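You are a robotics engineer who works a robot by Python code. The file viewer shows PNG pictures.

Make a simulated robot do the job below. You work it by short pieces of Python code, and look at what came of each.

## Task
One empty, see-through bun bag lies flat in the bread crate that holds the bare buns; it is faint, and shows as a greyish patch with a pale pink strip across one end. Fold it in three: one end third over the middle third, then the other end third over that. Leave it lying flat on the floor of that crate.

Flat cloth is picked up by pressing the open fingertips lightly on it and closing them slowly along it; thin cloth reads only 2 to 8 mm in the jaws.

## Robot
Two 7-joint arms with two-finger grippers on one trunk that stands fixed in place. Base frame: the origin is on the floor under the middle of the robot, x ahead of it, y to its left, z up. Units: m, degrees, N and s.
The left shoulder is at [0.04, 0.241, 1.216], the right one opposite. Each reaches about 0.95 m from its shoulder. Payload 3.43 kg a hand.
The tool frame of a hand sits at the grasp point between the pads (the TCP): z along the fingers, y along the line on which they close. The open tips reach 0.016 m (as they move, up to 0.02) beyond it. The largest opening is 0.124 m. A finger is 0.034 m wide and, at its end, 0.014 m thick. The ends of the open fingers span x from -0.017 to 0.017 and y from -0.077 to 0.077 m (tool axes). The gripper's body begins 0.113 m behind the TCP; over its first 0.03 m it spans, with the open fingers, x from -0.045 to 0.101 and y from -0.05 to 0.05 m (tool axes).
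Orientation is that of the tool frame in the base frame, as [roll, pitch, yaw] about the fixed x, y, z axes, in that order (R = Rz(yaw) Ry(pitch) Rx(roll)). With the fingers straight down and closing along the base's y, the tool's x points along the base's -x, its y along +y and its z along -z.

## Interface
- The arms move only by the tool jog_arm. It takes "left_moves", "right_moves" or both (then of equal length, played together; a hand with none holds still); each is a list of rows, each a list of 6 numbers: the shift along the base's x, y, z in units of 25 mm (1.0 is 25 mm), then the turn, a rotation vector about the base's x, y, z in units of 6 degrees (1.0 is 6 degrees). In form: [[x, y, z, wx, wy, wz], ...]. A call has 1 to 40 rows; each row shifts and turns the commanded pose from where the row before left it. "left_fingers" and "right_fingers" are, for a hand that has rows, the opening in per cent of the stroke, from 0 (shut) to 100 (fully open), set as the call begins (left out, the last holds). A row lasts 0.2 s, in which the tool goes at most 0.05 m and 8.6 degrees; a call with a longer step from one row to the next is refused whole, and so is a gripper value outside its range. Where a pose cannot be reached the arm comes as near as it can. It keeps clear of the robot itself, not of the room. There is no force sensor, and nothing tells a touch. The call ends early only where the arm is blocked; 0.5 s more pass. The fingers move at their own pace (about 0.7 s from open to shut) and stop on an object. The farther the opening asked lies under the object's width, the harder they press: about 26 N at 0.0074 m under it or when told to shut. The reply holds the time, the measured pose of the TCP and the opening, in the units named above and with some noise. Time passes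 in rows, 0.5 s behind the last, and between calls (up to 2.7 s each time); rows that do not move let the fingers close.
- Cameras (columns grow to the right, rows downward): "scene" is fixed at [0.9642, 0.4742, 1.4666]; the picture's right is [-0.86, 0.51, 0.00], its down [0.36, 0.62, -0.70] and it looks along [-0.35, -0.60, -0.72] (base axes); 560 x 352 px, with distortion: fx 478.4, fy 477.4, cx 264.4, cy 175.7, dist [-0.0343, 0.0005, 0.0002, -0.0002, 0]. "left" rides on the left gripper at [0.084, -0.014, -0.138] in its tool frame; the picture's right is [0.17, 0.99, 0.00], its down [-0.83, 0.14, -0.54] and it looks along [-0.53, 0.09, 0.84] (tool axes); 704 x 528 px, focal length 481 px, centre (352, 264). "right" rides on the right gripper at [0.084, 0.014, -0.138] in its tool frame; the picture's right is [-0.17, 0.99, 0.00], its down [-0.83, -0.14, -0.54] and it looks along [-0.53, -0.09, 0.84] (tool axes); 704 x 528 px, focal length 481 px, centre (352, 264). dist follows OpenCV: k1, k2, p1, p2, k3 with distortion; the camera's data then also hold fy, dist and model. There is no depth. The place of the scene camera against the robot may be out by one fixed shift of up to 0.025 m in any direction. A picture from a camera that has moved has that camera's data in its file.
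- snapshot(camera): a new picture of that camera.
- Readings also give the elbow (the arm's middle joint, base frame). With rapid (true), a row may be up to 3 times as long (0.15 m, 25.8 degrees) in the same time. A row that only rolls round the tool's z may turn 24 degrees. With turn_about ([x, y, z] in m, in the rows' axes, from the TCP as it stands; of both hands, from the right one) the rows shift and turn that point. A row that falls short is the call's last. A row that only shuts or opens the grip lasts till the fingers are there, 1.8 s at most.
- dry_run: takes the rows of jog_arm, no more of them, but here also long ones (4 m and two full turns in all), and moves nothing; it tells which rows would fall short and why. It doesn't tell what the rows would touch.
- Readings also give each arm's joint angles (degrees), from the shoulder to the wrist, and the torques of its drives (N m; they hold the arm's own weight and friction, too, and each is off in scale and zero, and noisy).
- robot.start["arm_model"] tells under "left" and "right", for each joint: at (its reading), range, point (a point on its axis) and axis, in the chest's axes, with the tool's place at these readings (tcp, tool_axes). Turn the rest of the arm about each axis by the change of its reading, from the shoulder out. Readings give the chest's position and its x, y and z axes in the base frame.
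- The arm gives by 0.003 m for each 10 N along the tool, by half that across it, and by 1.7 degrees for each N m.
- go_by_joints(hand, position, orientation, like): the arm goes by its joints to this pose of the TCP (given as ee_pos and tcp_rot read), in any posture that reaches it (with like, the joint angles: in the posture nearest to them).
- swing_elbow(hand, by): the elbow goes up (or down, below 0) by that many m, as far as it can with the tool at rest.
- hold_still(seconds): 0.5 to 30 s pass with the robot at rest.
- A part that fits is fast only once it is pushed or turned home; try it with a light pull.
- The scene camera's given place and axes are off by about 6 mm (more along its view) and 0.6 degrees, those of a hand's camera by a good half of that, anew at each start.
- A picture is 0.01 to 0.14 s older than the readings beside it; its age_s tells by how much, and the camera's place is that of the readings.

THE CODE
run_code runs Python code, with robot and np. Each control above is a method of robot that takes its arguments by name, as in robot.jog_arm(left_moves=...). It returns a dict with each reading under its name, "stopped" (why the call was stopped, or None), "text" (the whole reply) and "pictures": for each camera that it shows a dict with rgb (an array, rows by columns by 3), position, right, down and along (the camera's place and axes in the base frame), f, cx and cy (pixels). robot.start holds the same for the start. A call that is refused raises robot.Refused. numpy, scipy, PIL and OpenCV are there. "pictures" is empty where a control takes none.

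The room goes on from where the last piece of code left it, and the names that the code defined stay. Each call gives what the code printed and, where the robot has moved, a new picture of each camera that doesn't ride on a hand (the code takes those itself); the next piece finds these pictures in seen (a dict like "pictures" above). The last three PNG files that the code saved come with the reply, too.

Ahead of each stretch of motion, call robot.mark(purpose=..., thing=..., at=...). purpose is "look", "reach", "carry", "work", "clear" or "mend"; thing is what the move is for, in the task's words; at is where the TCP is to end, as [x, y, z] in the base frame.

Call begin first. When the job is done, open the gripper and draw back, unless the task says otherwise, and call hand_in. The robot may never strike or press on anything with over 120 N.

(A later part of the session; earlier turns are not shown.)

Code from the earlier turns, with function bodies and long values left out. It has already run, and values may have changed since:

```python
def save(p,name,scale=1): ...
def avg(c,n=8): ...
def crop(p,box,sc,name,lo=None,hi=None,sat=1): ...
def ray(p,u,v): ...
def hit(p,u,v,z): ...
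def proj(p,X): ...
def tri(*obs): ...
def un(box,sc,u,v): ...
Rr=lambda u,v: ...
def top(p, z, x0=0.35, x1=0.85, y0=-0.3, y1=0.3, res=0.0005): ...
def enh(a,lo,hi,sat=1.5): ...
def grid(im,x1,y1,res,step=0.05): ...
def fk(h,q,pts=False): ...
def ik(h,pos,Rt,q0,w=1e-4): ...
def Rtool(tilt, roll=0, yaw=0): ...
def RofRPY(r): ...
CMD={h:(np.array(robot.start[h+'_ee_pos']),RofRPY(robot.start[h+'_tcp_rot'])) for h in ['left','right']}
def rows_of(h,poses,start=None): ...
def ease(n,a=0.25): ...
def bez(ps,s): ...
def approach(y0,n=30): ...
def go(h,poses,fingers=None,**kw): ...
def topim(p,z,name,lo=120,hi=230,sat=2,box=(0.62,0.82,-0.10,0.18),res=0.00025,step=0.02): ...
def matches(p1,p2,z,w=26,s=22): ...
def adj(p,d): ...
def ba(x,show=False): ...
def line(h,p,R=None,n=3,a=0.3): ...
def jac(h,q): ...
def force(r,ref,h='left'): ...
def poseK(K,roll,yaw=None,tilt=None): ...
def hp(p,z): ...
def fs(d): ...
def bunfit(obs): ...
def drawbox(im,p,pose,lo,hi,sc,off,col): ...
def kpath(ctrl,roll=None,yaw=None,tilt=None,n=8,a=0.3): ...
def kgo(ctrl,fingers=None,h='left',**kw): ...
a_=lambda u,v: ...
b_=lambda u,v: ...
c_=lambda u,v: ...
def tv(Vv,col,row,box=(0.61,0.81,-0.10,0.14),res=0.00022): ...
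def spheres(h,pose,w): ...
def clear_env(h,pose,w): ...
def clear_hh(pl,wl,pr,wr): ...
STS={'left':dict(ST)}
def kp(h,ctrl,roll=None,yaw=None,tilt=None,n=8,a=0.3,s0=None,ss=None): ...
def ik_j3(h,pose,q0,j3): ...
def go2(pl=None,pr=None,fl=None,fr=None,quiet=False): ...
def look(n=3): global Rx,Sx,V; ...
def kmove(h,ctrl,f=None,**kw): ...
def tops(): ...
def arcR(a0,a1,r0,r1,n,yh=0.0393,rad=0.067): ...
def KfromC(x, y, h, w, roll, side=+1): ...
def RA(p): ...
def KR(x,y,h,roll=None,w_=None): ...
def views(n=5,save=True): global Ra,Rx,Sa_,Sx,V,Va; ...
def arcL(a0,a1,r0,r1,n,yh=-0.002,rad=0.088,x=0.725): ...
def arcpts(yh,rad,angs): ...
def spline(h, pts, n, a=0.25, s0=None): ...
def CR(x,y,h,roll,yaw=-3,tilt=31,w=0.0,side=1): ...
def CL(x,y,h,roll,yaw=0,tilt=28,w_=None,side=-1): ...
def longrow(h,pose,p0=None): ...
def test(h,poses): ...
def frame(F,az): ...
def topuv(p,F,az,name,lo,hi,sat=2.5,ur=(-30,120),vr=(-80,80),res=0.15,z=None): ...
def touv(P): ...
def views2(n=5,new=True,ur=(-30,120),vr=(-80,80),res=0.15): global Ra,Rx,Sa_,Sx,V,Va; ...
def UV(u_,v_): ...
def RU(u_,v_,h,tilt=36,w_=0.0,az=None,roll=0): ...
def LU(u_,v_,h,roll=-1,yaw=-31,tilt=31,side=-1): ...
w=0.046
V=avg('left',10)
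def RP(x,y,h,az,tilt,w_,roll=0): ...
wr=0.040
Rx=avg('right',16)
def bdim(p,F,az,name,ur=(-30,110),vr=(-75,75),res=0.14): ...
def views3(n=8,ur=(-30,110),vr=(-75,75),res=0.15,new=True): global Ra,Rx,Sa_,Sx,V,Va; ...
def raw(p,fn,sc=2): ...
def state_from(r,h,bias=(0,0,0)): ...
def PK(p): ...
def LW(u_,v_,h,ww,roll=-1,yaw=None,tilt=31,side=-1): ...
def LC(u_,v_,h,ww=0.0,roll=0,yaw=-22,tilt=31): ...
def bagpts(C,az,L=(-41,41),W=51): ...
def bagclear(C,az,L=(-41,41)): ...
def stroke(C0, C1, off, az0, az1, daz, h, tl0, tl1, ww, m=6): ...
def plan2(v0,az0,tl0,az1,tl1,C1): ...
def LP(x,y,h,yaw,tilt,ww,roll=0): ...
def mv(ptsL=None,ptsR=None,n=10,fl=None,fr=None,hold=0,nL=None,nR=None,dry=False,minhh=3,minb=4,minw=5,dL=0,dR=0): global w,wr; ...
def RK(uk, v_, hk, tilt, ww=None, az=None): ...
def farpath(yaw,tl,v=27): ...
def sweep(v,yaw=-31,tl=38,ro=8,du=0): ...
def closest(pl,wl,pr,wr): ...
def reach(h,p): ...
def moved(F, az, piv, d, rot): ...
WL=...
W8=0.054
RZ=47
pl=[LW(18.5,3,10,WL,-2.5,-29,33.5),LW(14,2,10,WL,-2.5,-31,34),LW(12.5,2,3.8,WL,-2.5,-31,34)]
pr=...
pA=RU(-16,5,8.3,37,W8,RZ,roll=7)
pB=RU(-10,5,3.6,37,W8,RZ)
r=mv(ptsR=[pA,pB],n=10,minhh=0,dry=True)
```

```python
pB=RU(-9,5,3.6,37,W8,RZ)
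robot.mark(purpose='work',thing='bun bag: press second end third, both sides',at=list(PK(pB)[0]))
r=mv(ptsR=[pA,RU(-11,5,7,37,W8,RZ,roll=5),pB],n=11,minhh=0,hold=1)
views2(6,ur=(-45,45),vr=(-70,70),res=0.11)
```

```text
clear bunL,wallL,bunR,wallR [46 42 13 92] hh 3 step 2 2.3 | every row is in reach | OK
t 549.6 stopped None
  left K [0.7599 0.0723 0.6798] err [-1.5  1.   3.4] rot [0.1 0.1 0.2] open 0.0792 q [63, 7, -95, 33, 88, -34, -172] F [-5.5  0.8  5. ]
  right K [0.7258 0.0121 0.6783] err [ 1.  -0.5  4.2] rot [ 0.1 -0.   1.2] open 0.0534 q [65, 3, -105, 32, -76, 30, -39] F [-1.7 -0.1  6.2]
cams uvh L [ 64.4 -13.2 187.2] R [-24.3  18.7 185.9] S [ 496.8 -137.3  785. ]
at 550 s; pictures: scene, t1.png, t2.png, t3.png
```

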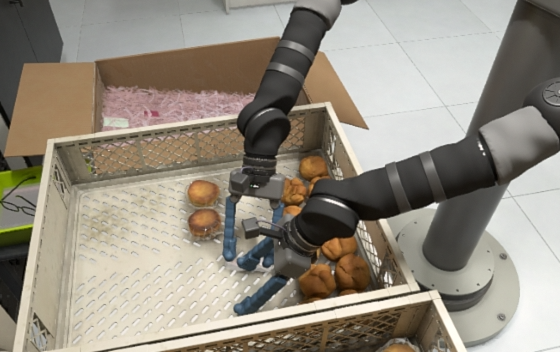

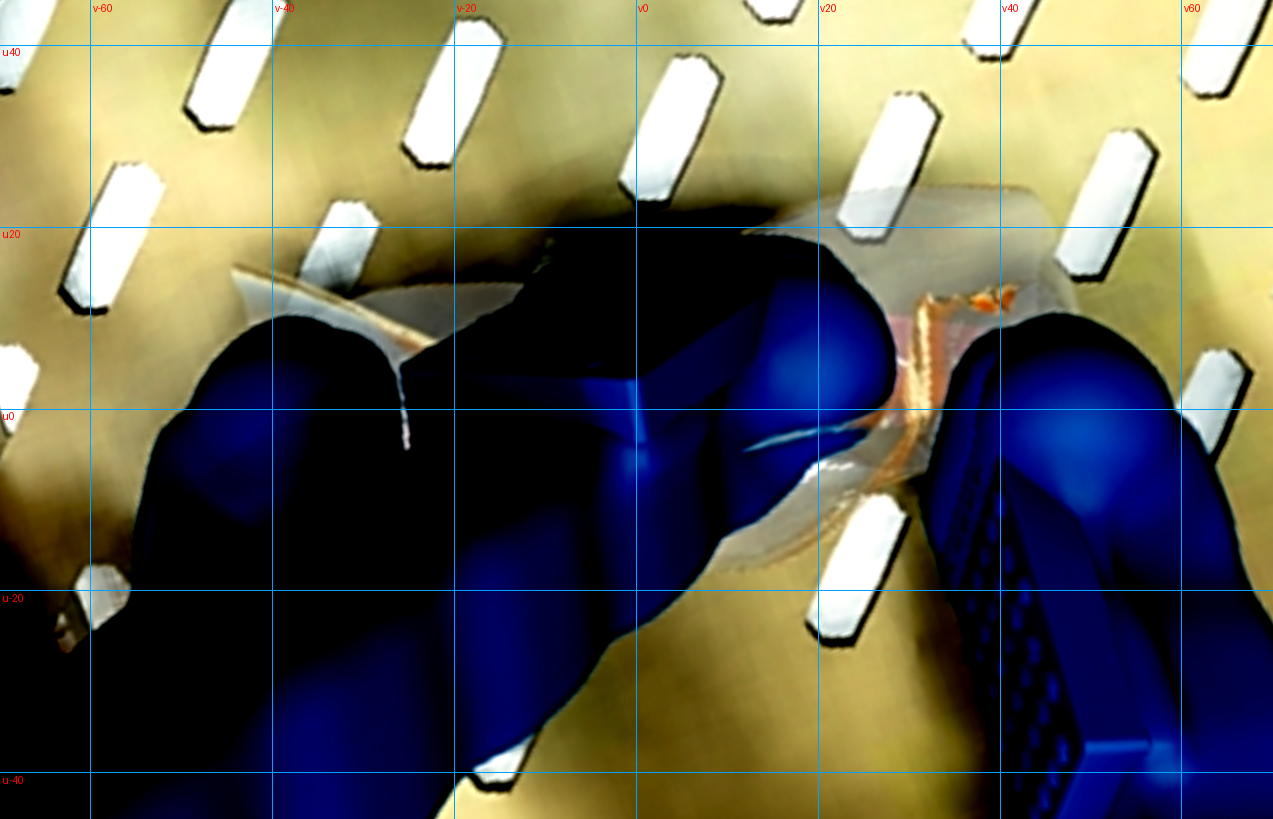

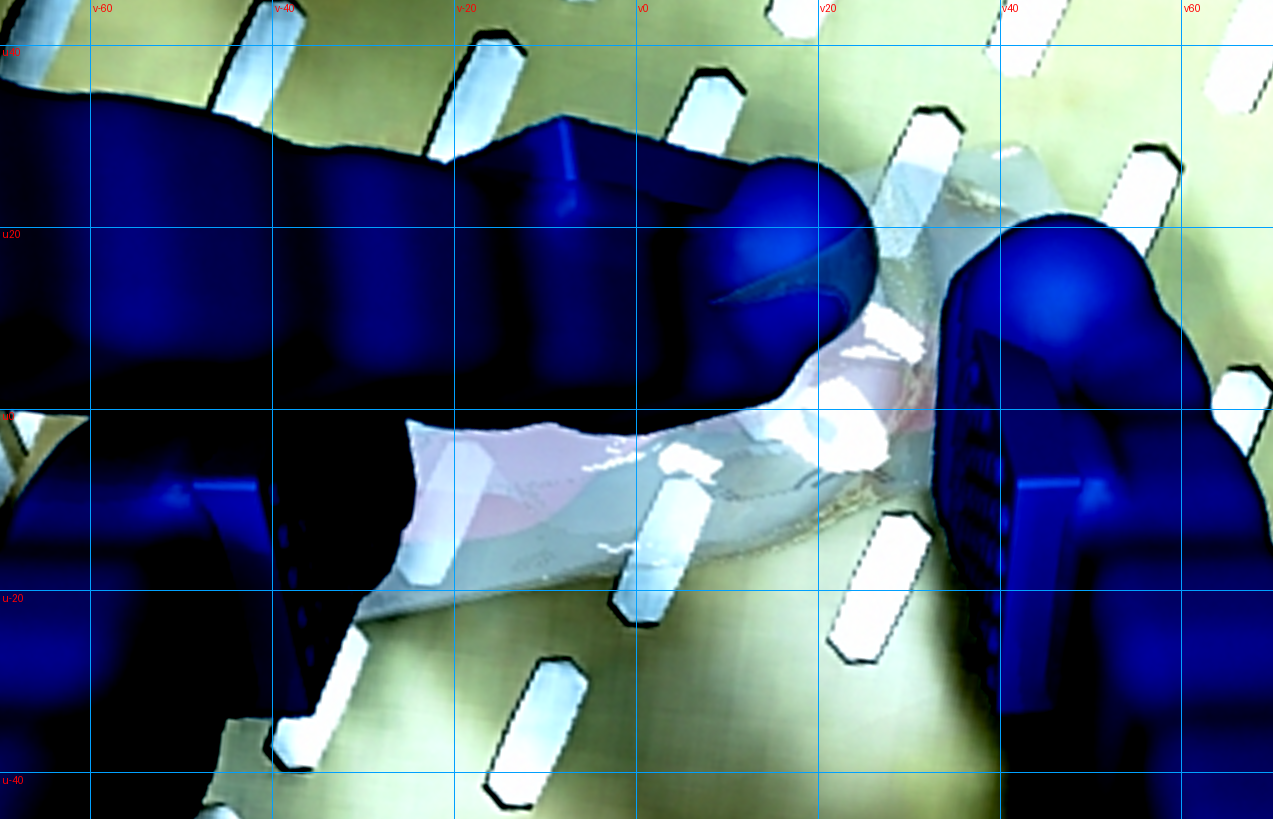

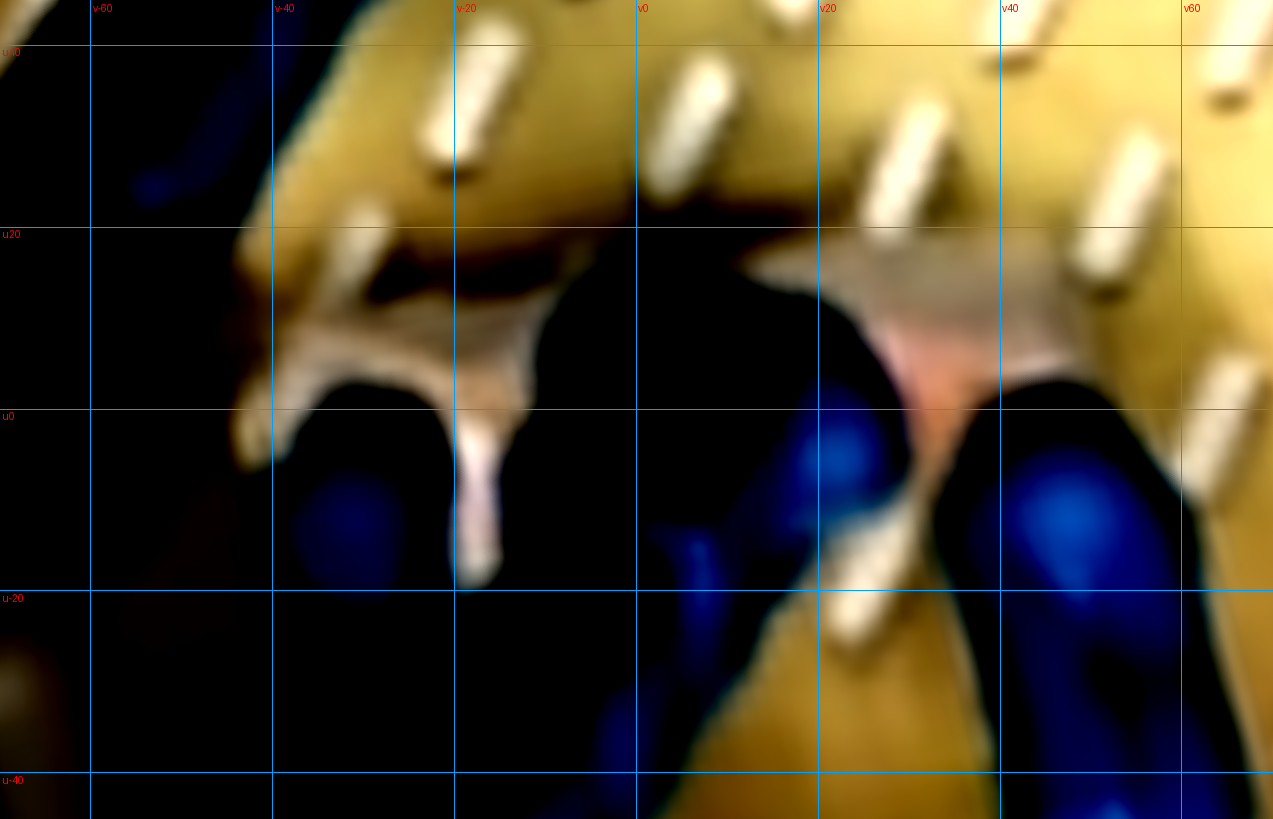

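```python
pl=[LW(14,2,11,WL,-2.5,-31,34),LW(27,1,17,WL,-2.5,-30,34),LW(33,0,38,WL,-2.5,-29,34)]
robot.mark(purpose='reach',thing='bun bag: second end third, middle of its edge',at=list(PK(pl[-1])[0]))
r=mv(ptsL=pl,n=8,minhh=0,hold=1)
views2(8,ur=(-40,45),vr=(-60,65),res=0.1)
```

```text
clear bunL,wallL,bunR,wallR [ 47  22  18 115] hh 5 step 7 0.6 | every row is in reach | OK
t 551.5 stopped None
  left K [0.7703 0.0912 0.7127] err [-1.9  2.5  2.1] rot [-0. -0. -0.] open 0.0796 q [68, 11, -99, 40, 88, -37, -164] F [-5.4 -0.1  1.7]
  right K [0.7258 0.0126 0.6782] err [ 1.  -0.   4.1] rot [0.2 0.1 1.2] open 0.0534 q [65, 3, -105, 32, -76, 30, -40] F [-1.3  0.9  5.9]
cams uvh L [ 83.4 -16.8 220.7] R [-24.   18.5 185.9] S [ 496.8 -137.3  785. ]
at 552 s; pictures: scene, t1.png, t2.png, t3.png
```

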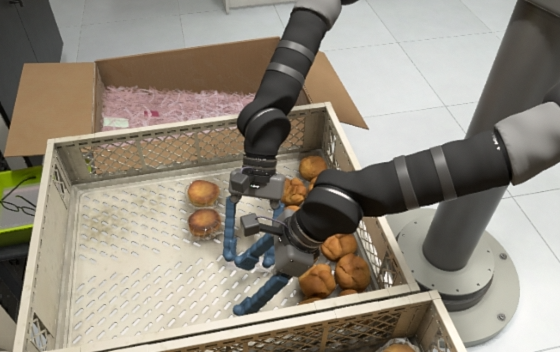

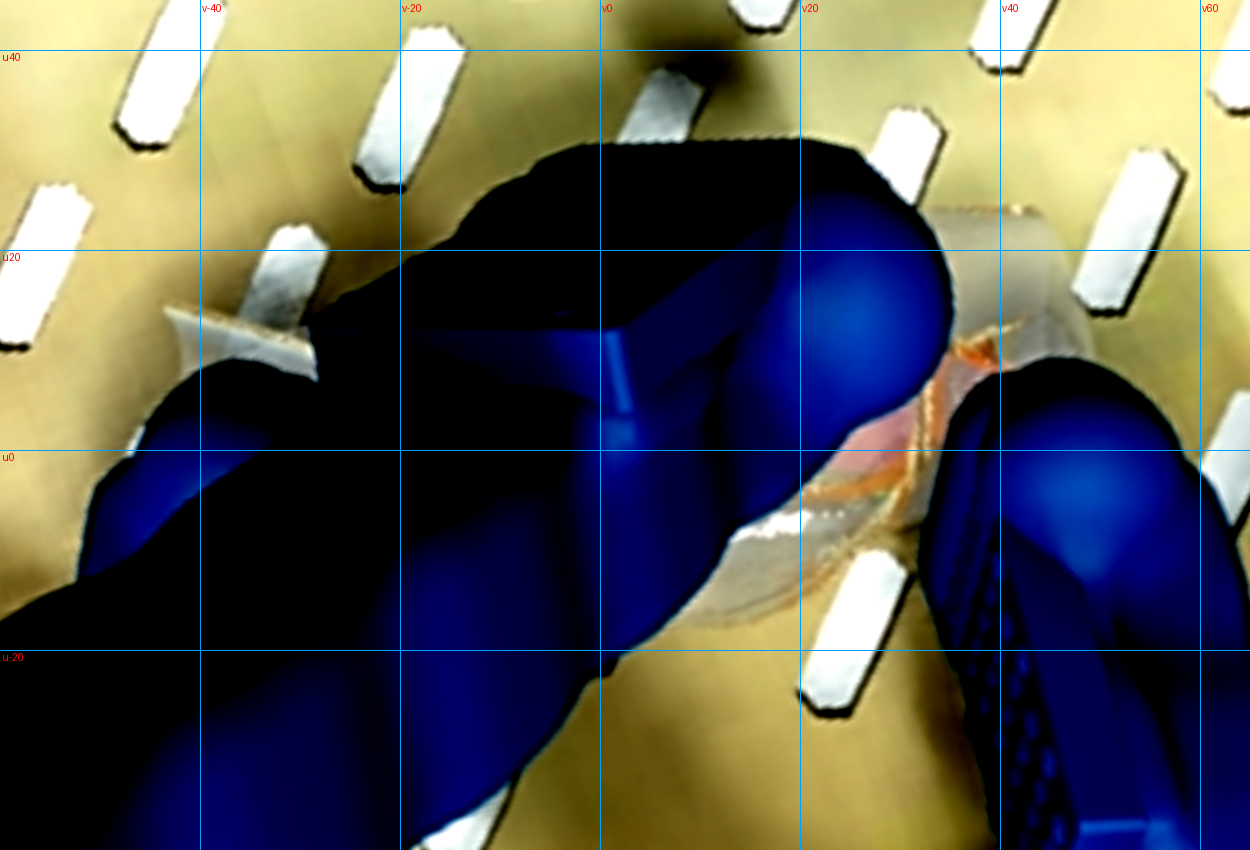

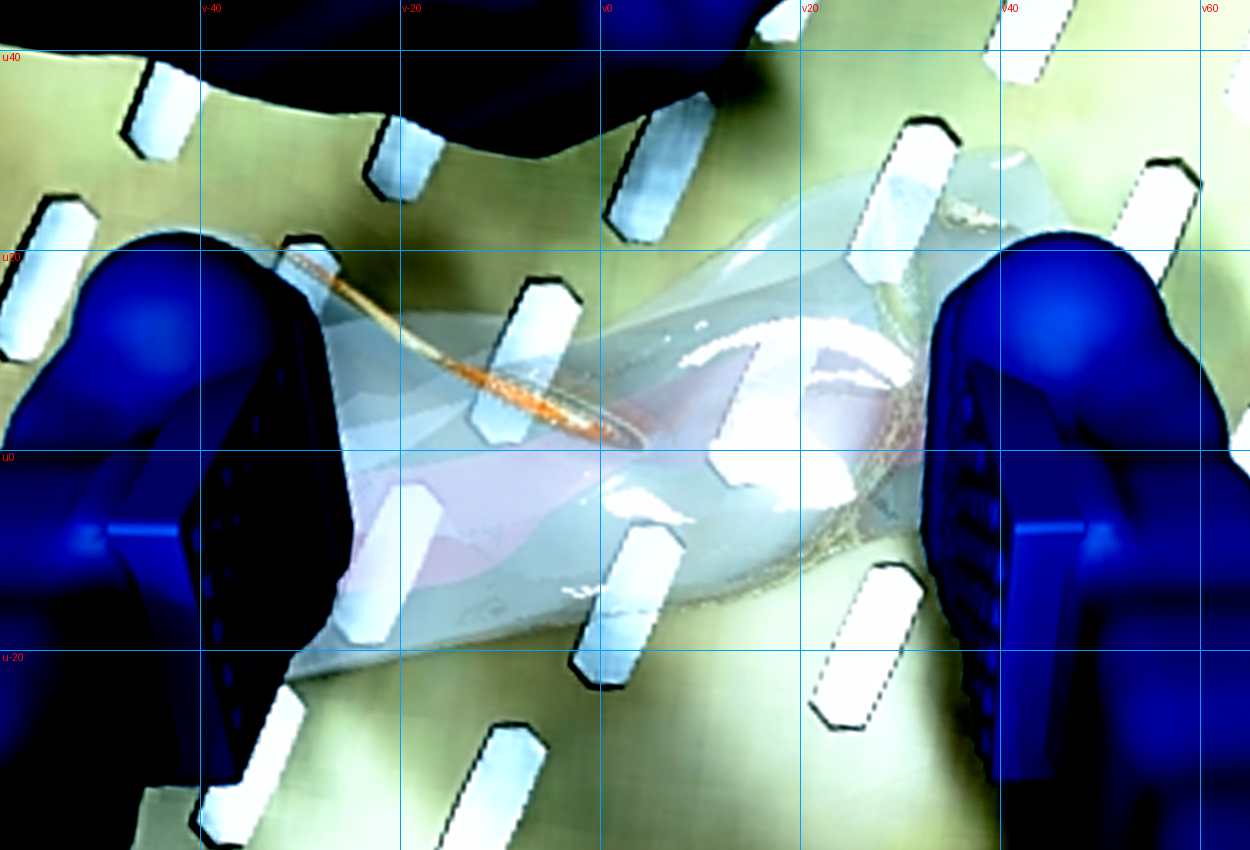

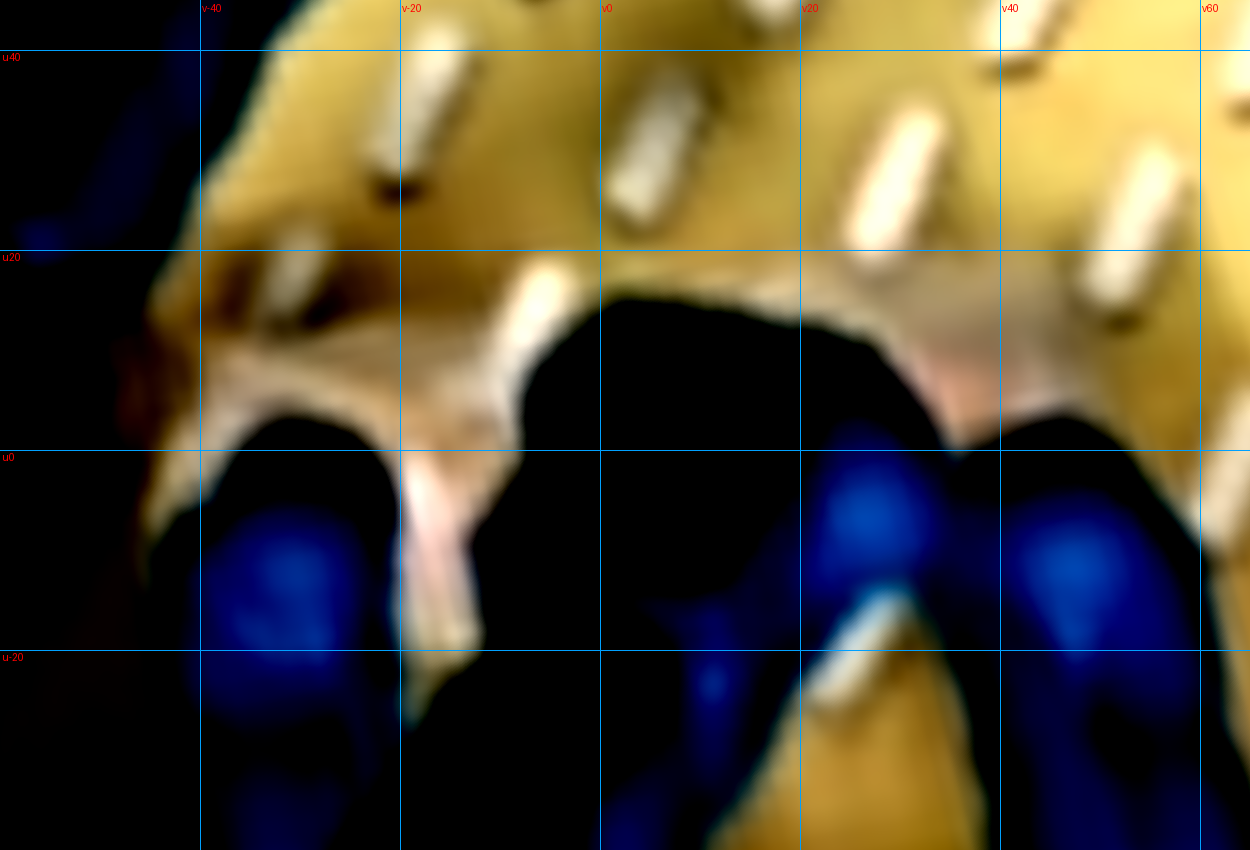

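```python
Rreal=PK(RU(-8.5,2,7.5,37,W8,RZ+1.2))
for yaw,tl in [(-31,34),(-33,32)]:
  for lv in (-4,-1,2):
    print(yaw,tl,lv,[closest(PK(LW(lu,lv,lh+2,WL,-2.5,yaw,tl)),WL,Rreal,W8)[0] for lu,lh in [(-12,42),(-9,40),(-9,24),(-6,14),(0,8),(6,6),(10,3.5)]])
print(closest(PK(LW(-9,-1,42,WL,-2.5,-31,34)),WL,Rreal,W8),closest(PK(LW(-6,-1,16,WL,-2.5,-31,34)),WL,Rreal,W8))
for WLx in (0.09,0.1):
    print(WLx,[closest(PK(LW(lu,-1,lh+2,WLx,-2.5,-31,34)),WLx,Rreal,W8)[0] for lu,lh in [(-12,42),(-9,40),(-9,24),(-6,14),(0,8),(6,6),(10,3.5)]],clear_env('left',PK(LW(25,-1,20,WLx,-2.5,-31,34)),WLx))
```

```text
-31 34 -4 [4, 5, -2, -4, -4, -2, 0]
-31 34 -1 [6, 7, -1, -3, -3, 1, 2]
-31 34 2 [7, 8, 1, -1, -1, 3, 3]
-33 32 -4 [5, 6, 0, -3, -2, 0, 2]
-33 32 -1 [7, 8, 1, -1, -1, 2, 4]
-33 32 2 [7, 7, 3, 1, 1, 3, 4]
(7, [-14.0, -18.0, 78.0], [-27.0, -36.0, 61.0]) (-3, [-12.0, -26.0, 64.0], [-19.0, -36.0, 50.0])
0.09 [7, 7, 0, -2, -2, 1, 3] (59, 20, np.float64(15.7))
0.1 [7, 8, 1, -1, -1, 2, 3] (59, 10, np.float64(15.7))
at 552 s; pictures: none, as the robot has not moved
```

```python
views2(6,True,(-50,60),(-70,70),0.15)
```

```text
cams uvh L [ 83.4 -16.8 220.7] R [-24.   18.5 185.9] S [ 496.8 -137.3  785. ]
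at 552 s; pictures: t1.png, t2.png, t3.png
```

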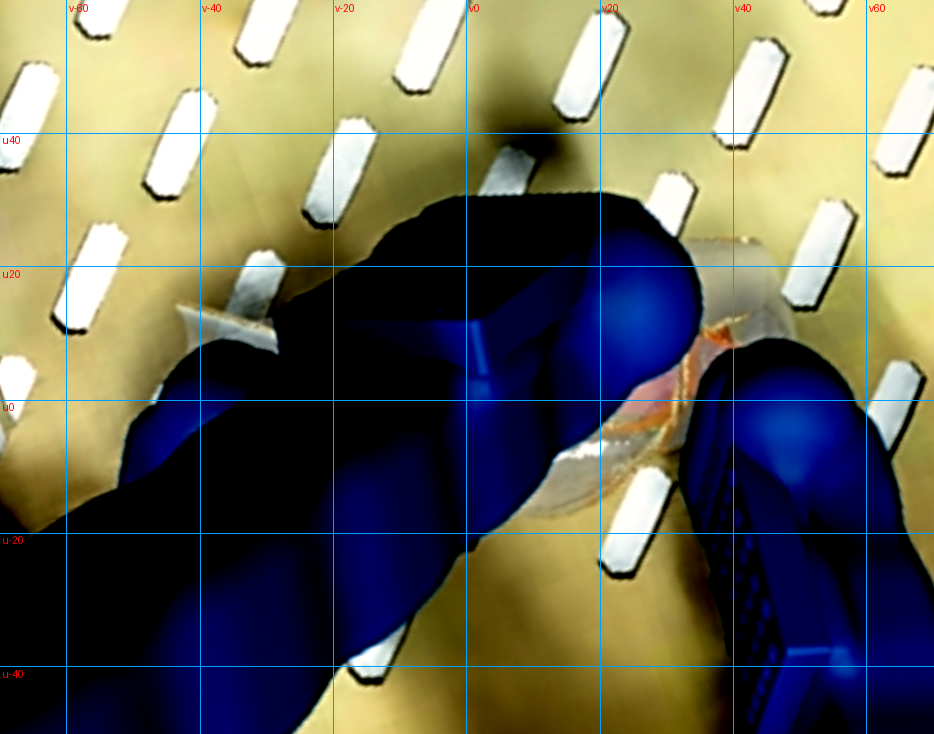

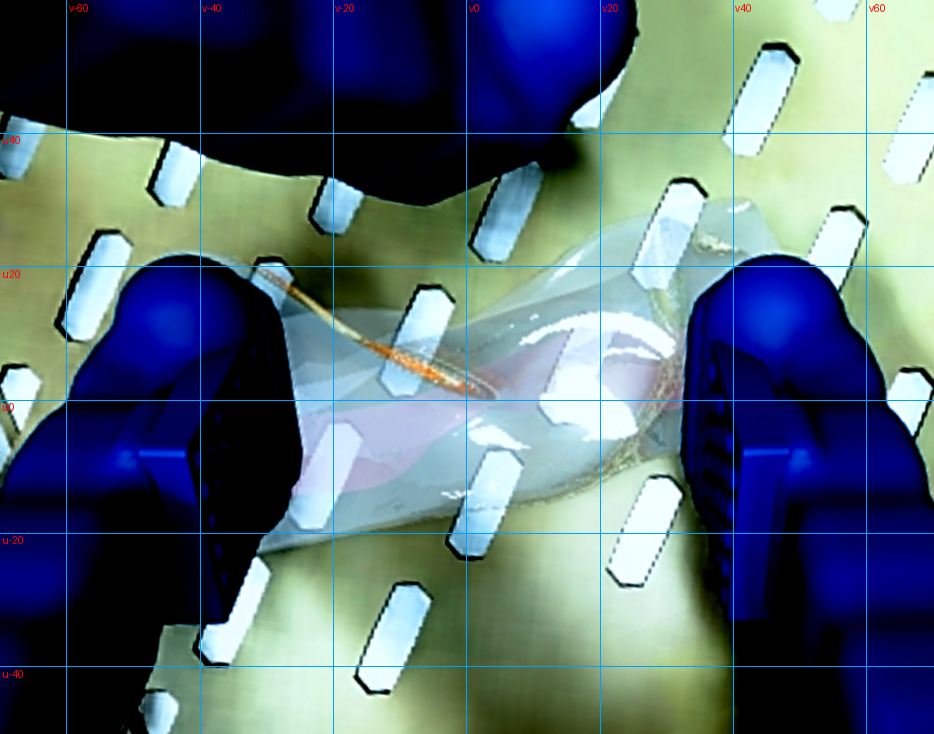

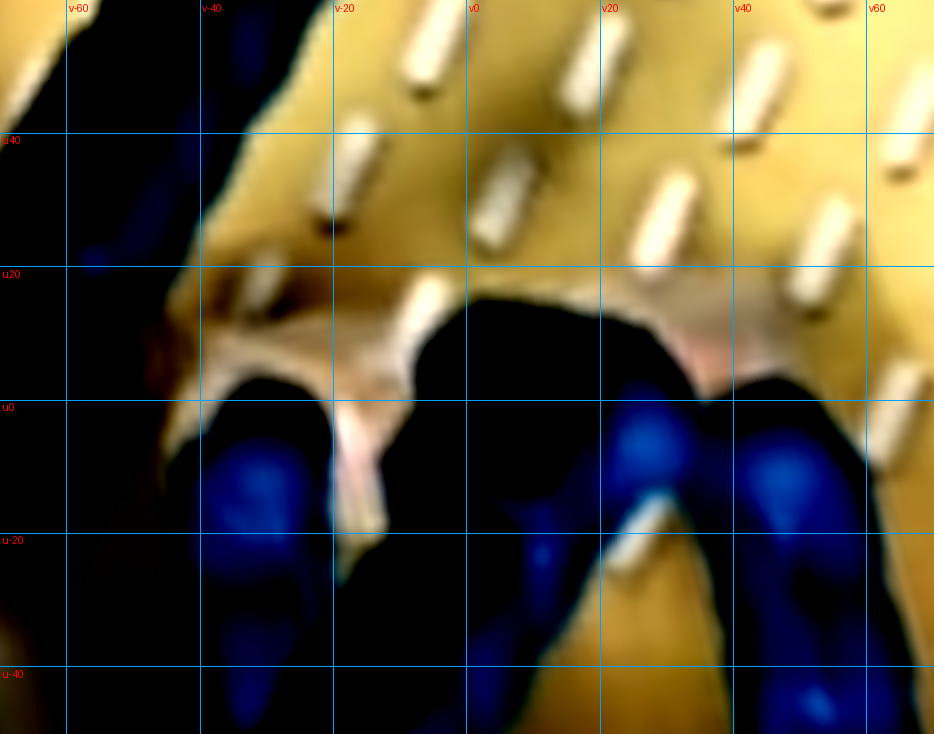

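```python
raw(Rx,'a.png',2); raw(V,'b.png',2); 
path=[LW(-9,2,43,WL,-2.5,-33,32),LW(-8,2,24,WL,-2.5,-33,32),LW(-3,2,14,WL,-2.5,-33,32),LW(3,2,8,WL,-2.5,-33,32),LW(11,2,3.5,WL,-2.5,-33,32)]
for p in path: print(reach('left',p), closest(PK(p),WL,CMD['right'],wr))
mv(path,None,n=20,dry=True,minhh=-3)
print(STS, w, wr)
```

```text
ok (10, [-14.0, -14.0, 80.0], [-35.0, -34.0, 68.0])
ok (3, [-13.0, -22.0, 72.0], [-27.0, -34.0, 57.0])
ok (1, [-8.0, -14.0, 51.0], [-19.0, -33.0, 46.0])
ok (2, [-2.0, -14.0, 45.0], [-10.0, -33.0, 35.0])
(row 7: joint 7 at its end (1 is at the shoulder); short by 0.004 m and 1.0 degrees; another posture of the ar (5, [6.0, -14.0, 40.0], [-10.0, -33.0, 35.0])
clear bunL,wallL,bunR,wallR [ 46  24  18 115] hh 1 step 8 0.8 | every row is in reach | OK
{'left': {'K': array([0.77219899, 0.08867967, 0.71057192]), 'roll': np.float64(-2.5), 'yaw': np.float64(-29.0), 'tilt': np.float64(34.0)}, 'right': {'K': array([0.72480469, 0.01261704, 0.6741    ]), 'roll': np.float64(0.0), 'yaw': np.float64(47.0), 'tilt': np.float64(37.0)}} 0.08 0.054
at 552 s; pictures: scene, a.png, b.png
```

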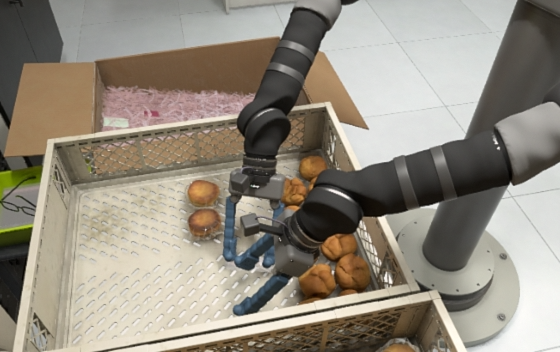

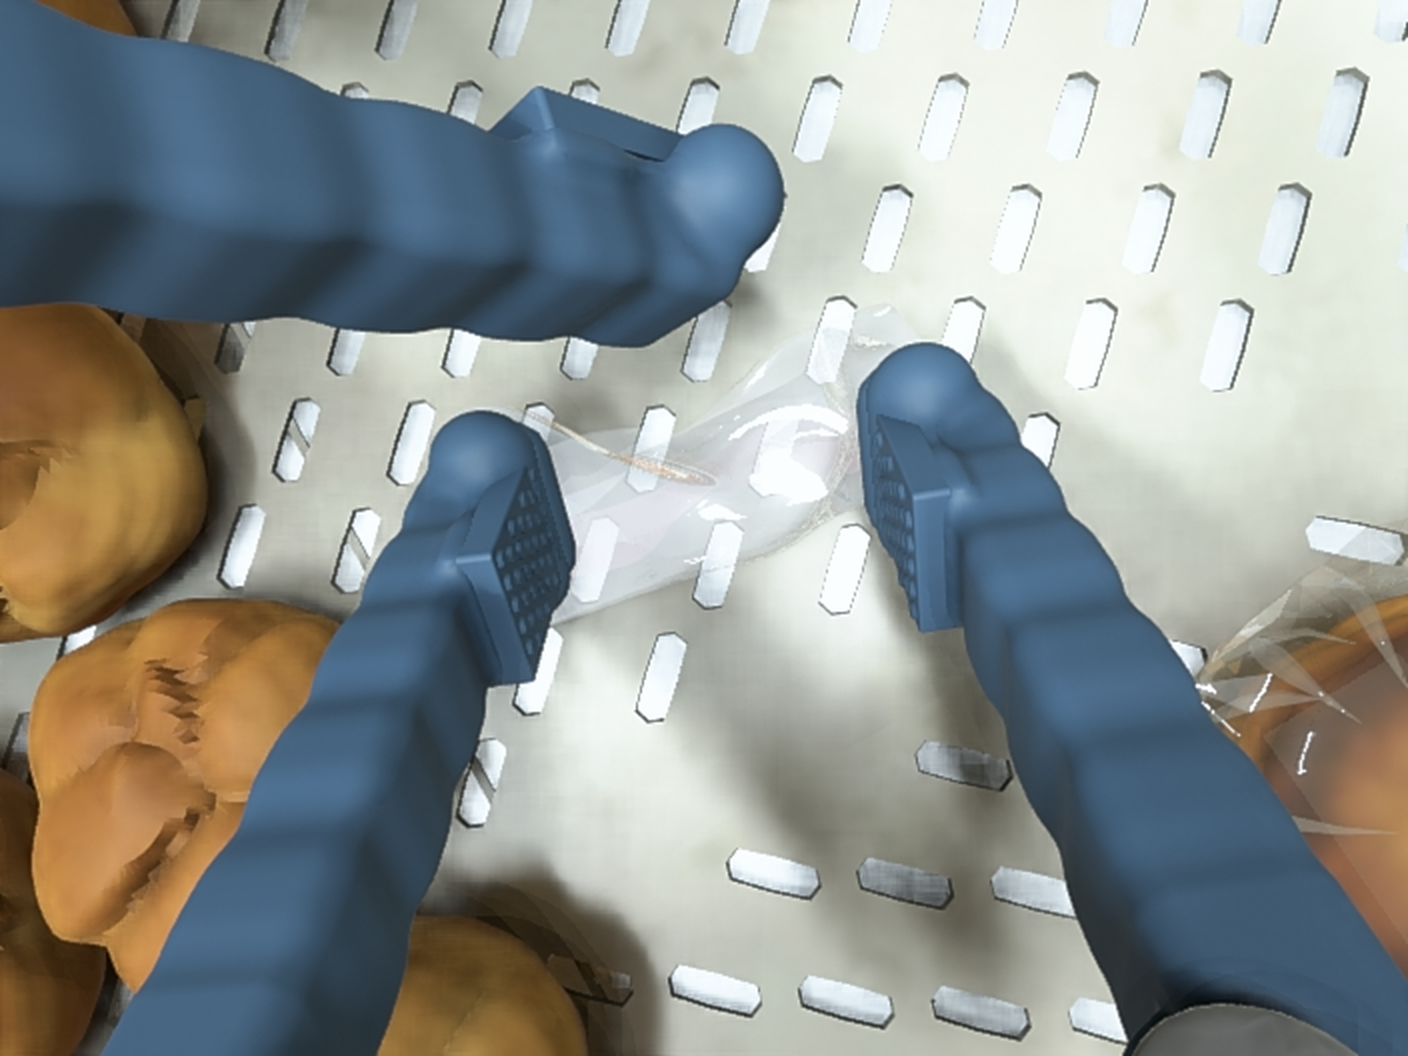

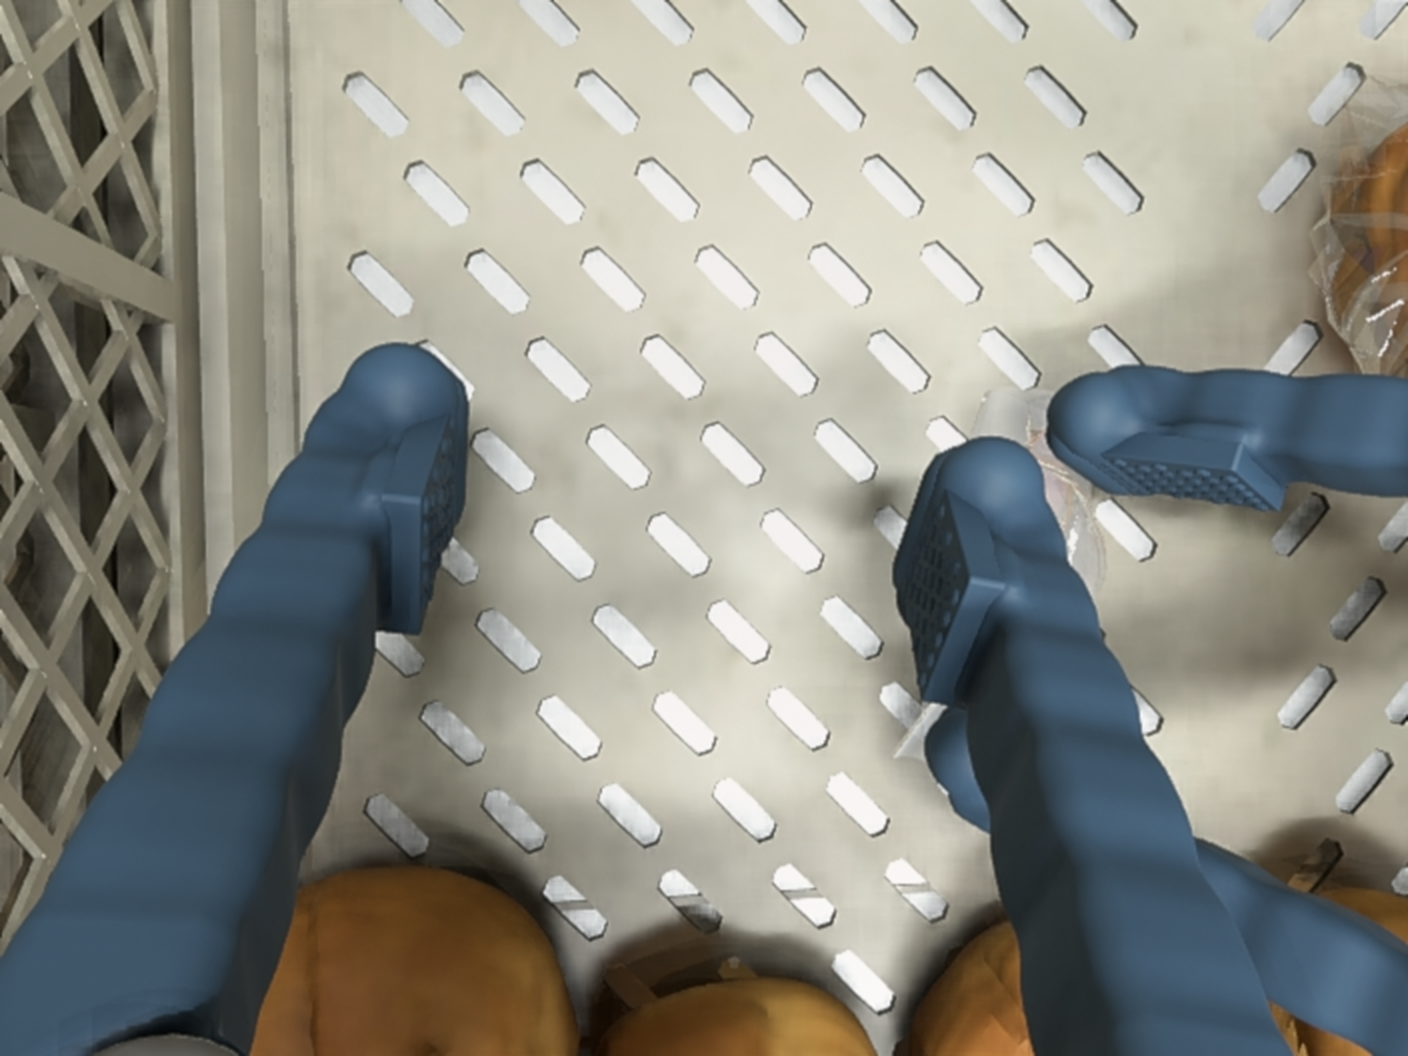

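```python
YL=-32
robot.mark(purpose='work',thing='second end third of the bun bag (press its middle down)',at=list(LW(-6,2,20,WL,-2.5,YL,32)[:3]))
path=[LW(15,2,45,WL,-2.5,-31,33),LW(-6,2,44,WL,-2.5,YL,32),LW(-9.5,2,36,WL,-2.5,YL,32),LW(-7,2,21,WL,-2.5,YL,32)]
r=mv(path,None,n=16,minhh=0)
views2(4,True,(-50,60),(-70,70),0.15)
```

```text
clear bunL,wallL,bunR,wallR [ 48  23  18 115] hh 2 step 6 0.6 | every row is in reach | OK
t 555.0 stopped None
  left K [0.7474 0.0572 0.6962] err [-1.7  0.9  2.6] rot [ 0.  -0.2  0.3] open 0.0796 q [67, 9, -99, 41, 85, -38, -161] F [-8.   1.9  4.8]
  right K [0.7258 0.0126 0.6782] err [ 1.  -0.   4.1] rot [0.2 0.1 1.2] open 0.0534 q [65, 3, -105, 32, -76, 30, -39] F [-1.2  0.8  5.9]
cams uvh L [ 45.9  -6.6 204. ] R [-24.   18.5 185.9] S [ 496.8 -137.3  785. ]
at 555 s; pictures: scene, t1.png, t2.png, t3.png
```

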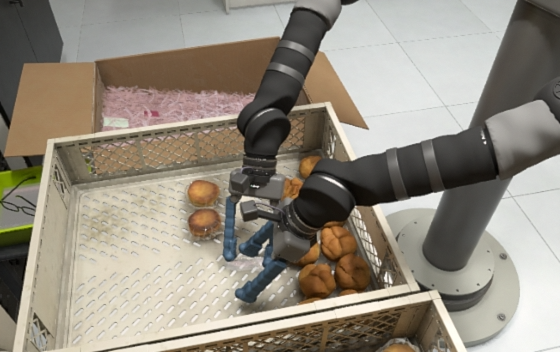

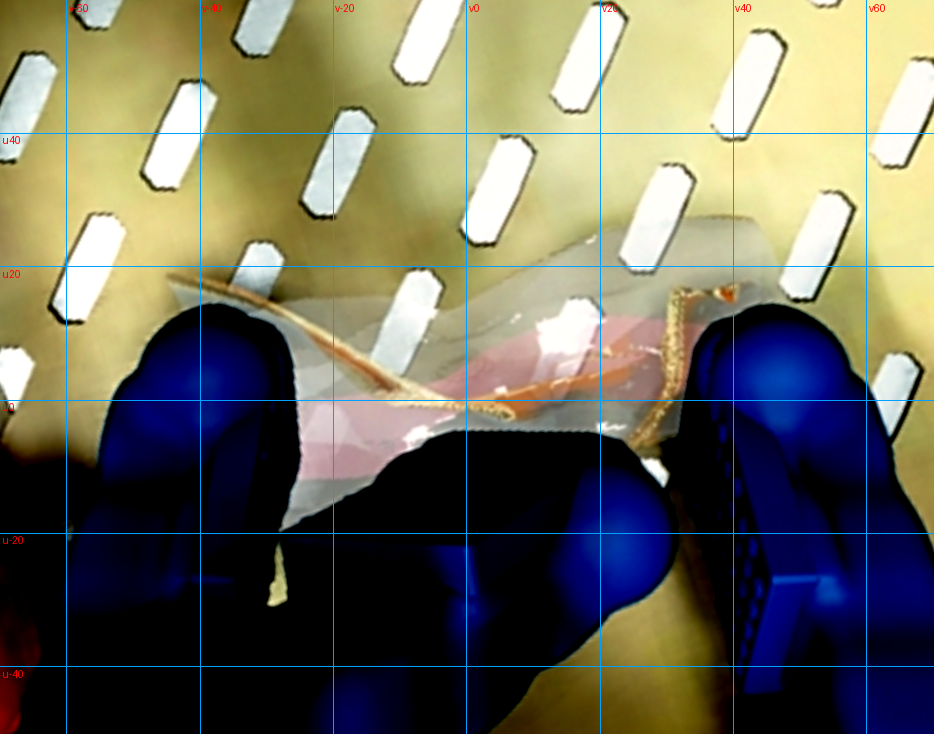

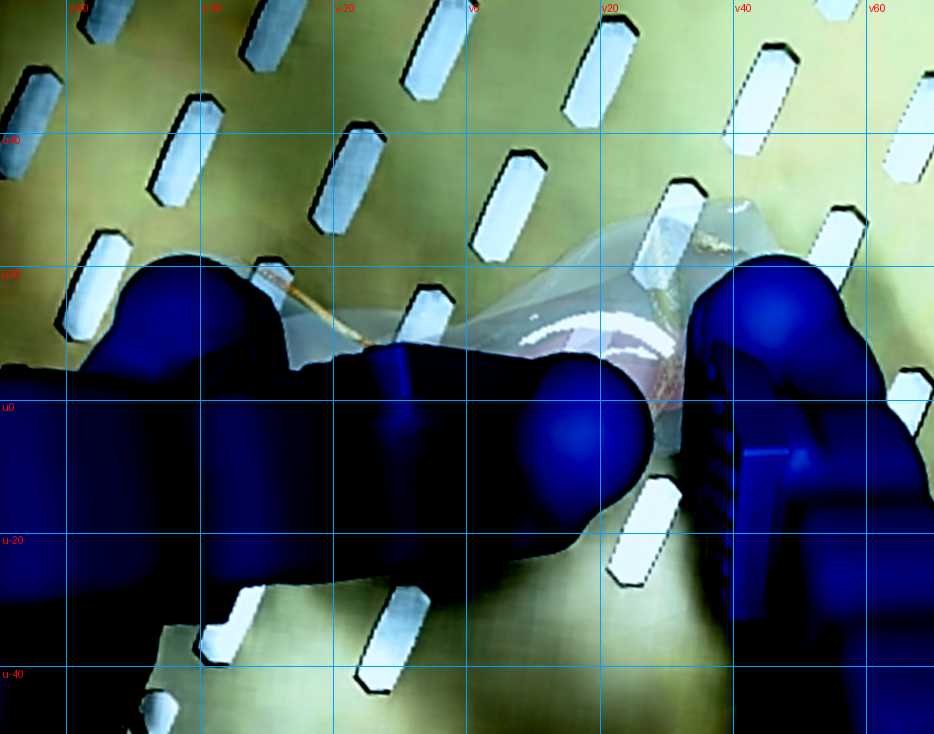

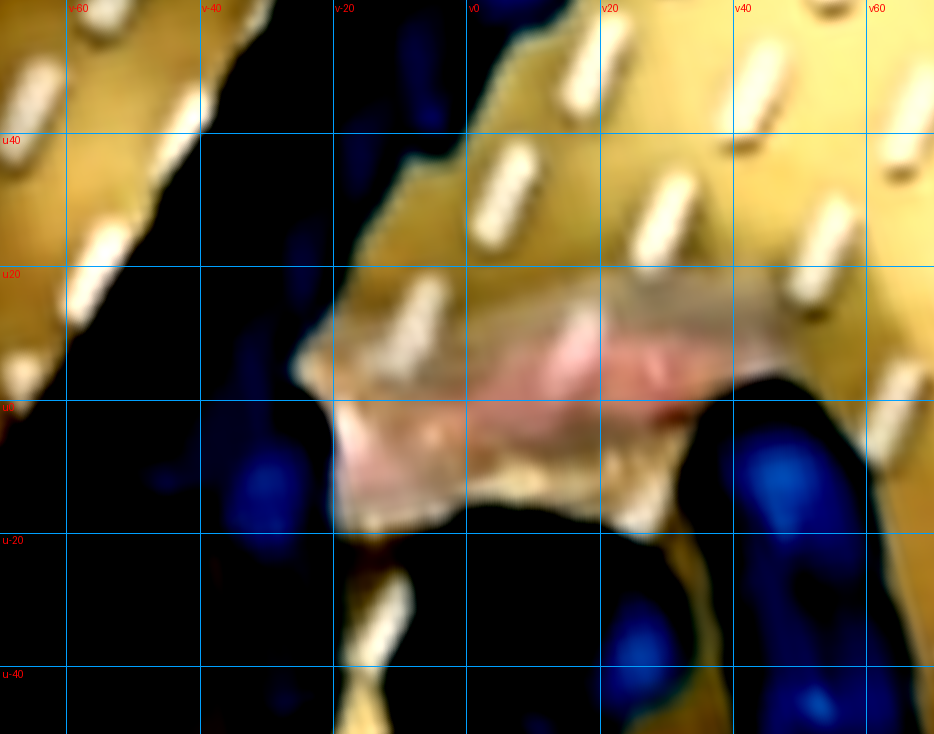

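```python
robot.mark(purpose='work',thing='second end third of the bun bag (press its middle down)',at=list(LW(9,2,3.5,WL,-2.5,YL,32)[:3]))
path=[LW(-3,2,14,WL,-2.5,YL,32),LW(3,2,8.5,WL,-2.5,YL,32),LW(8,2,6,WL,-2.5,YL,32),LW(9,2,3.0,WL,-2.5,YL,32)]
r=mv(path,None,n=14,minhh=0)
views2(4,True,(-50,60),(-70,70),0.15)
```

```text
clear bunL,wallL,bunR,wallR [ 46  45  18 115] hh 1 step 3 0.0 | every row is in reach | OK
t 557.9 stopped None
  left K [0.7561 0.0706 0.6815] err [-3.7  2.4  5.9] rot [-0.1 -0.   0.1] open 0.0796 q [64, 6, -95, 32, 90, -37, -173] F [-8.1  0.9  8.3]
  right K [0.7248 0.0128 0.6785] err [0.1 0.2 4.4] rot [0.2 0.2 1.2] open 0.0534 q [65, 2, -105, 32, -76, 30, -39] F [-1.7  0.8  6.4]
cams uvh L [ 60.2  -9.4 188.3] R [-22.9  18.4 186.7] S [ 496.8 -137.3  785. ]
at 558 s; pictures: scene, t1.png, t2.png, t3.png
```

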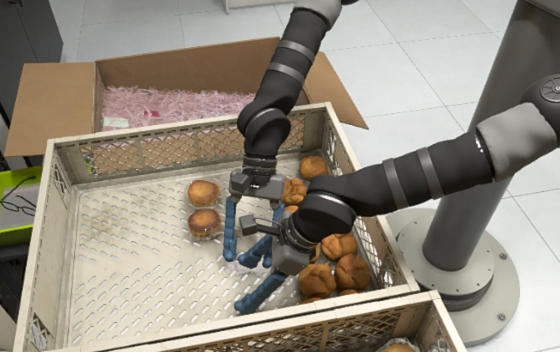

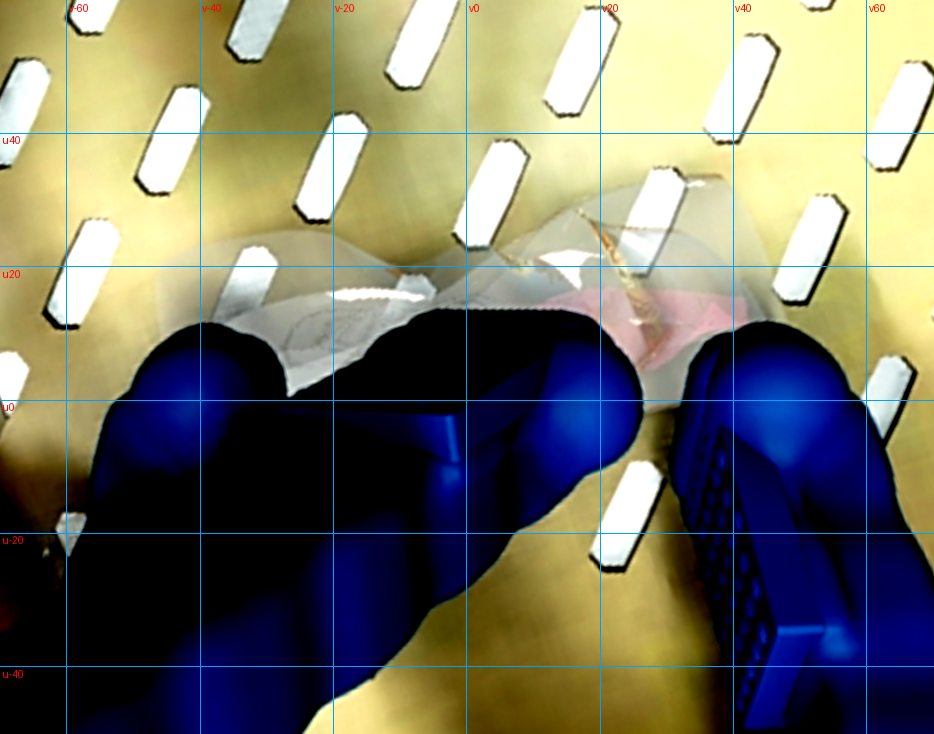

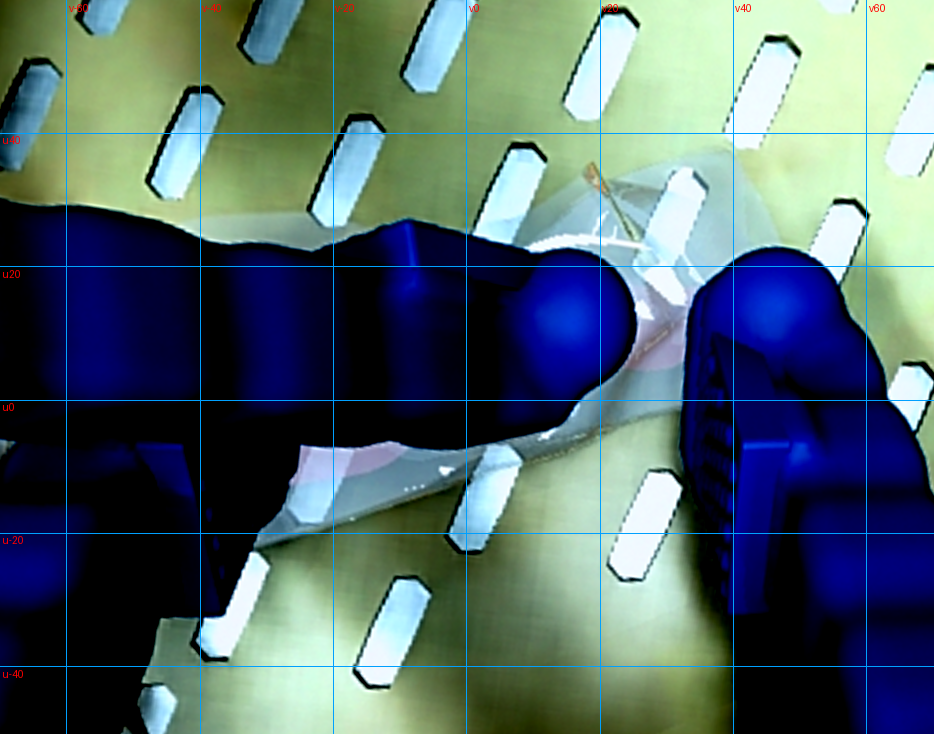

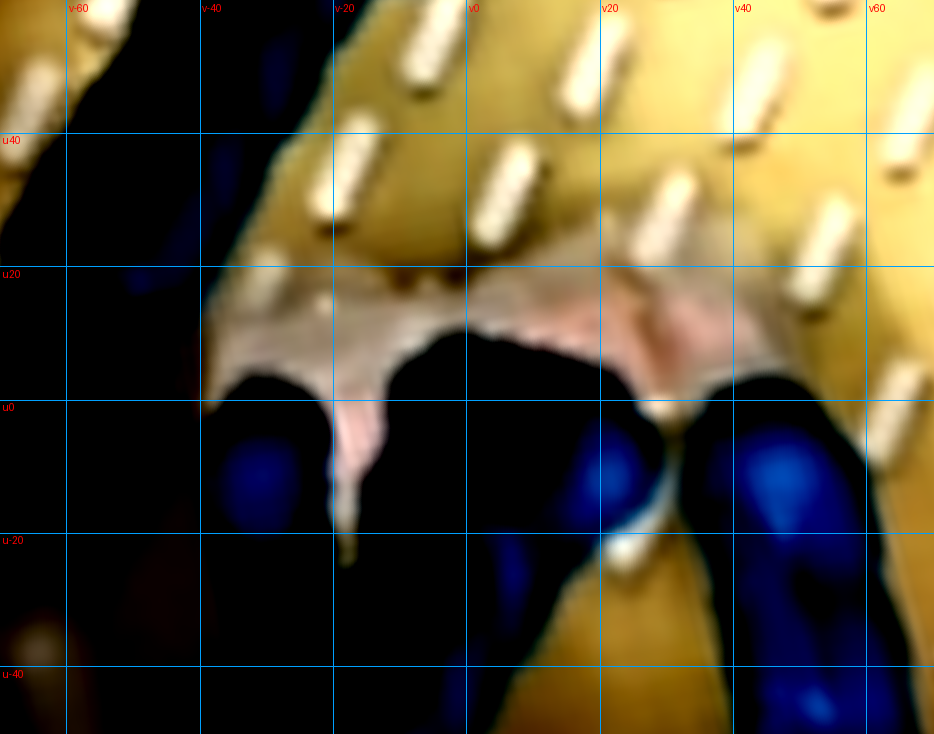

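```python
views3(8,(-40,55),(-65,65),0.13)
print(robot.start['arm_model']['left'])
```

```text
cams uvh L [ 60.2  -9.4 188.3] R [-22.9  18.4 186.7] S [ 496.8 -137.3  785. ]
{'at': [75.72, 45.06, -70.41, 107.61, 128.41, -127.37, 108.54], 'range': [[-66.0, 170.0], [-23.0, 147.0], [-147.0, 147.0], [2.0, 144.0], [-164.0, 164.0], [-164.0, 164.0], [-172.0, 172.0]], 'point': [[0.04, 0.1683, 0.0], [0.04, 0.2412, 0.0], [0.1152, 0.319, -0.0191], [0.3135, 0.4797, -0.0588], [0.3927, 0.4042, -0.0406], [0.503, 0.2122, 0.0059], [0.5031, 0.2122, -0.0491]], 'axis': [[0.0, -1.0, 0.0], [0.2467, 0.0, 0.9691], [-0.6845, -0.7079, 0.1742], [-0.0024, -0.2368, -0.9716], [-0.4877, 0.8484, -0.2056], [-0.835, 0.2305, 0.4996], [-0.0006, 0.0004, 1.0]], 'slides': [False, False, False, False, False, False, False], 'tcp': [0.5032, 0.2121, -0.2391], 'tool_axes': [[-0.9985, -0.0543, -0.0006], [-0.0543, 0.9985, -0.0005], [0.0006, -0.0004, -1.0]]}
at 558 s; pictures: t1.png, t2.png, t3.png
```

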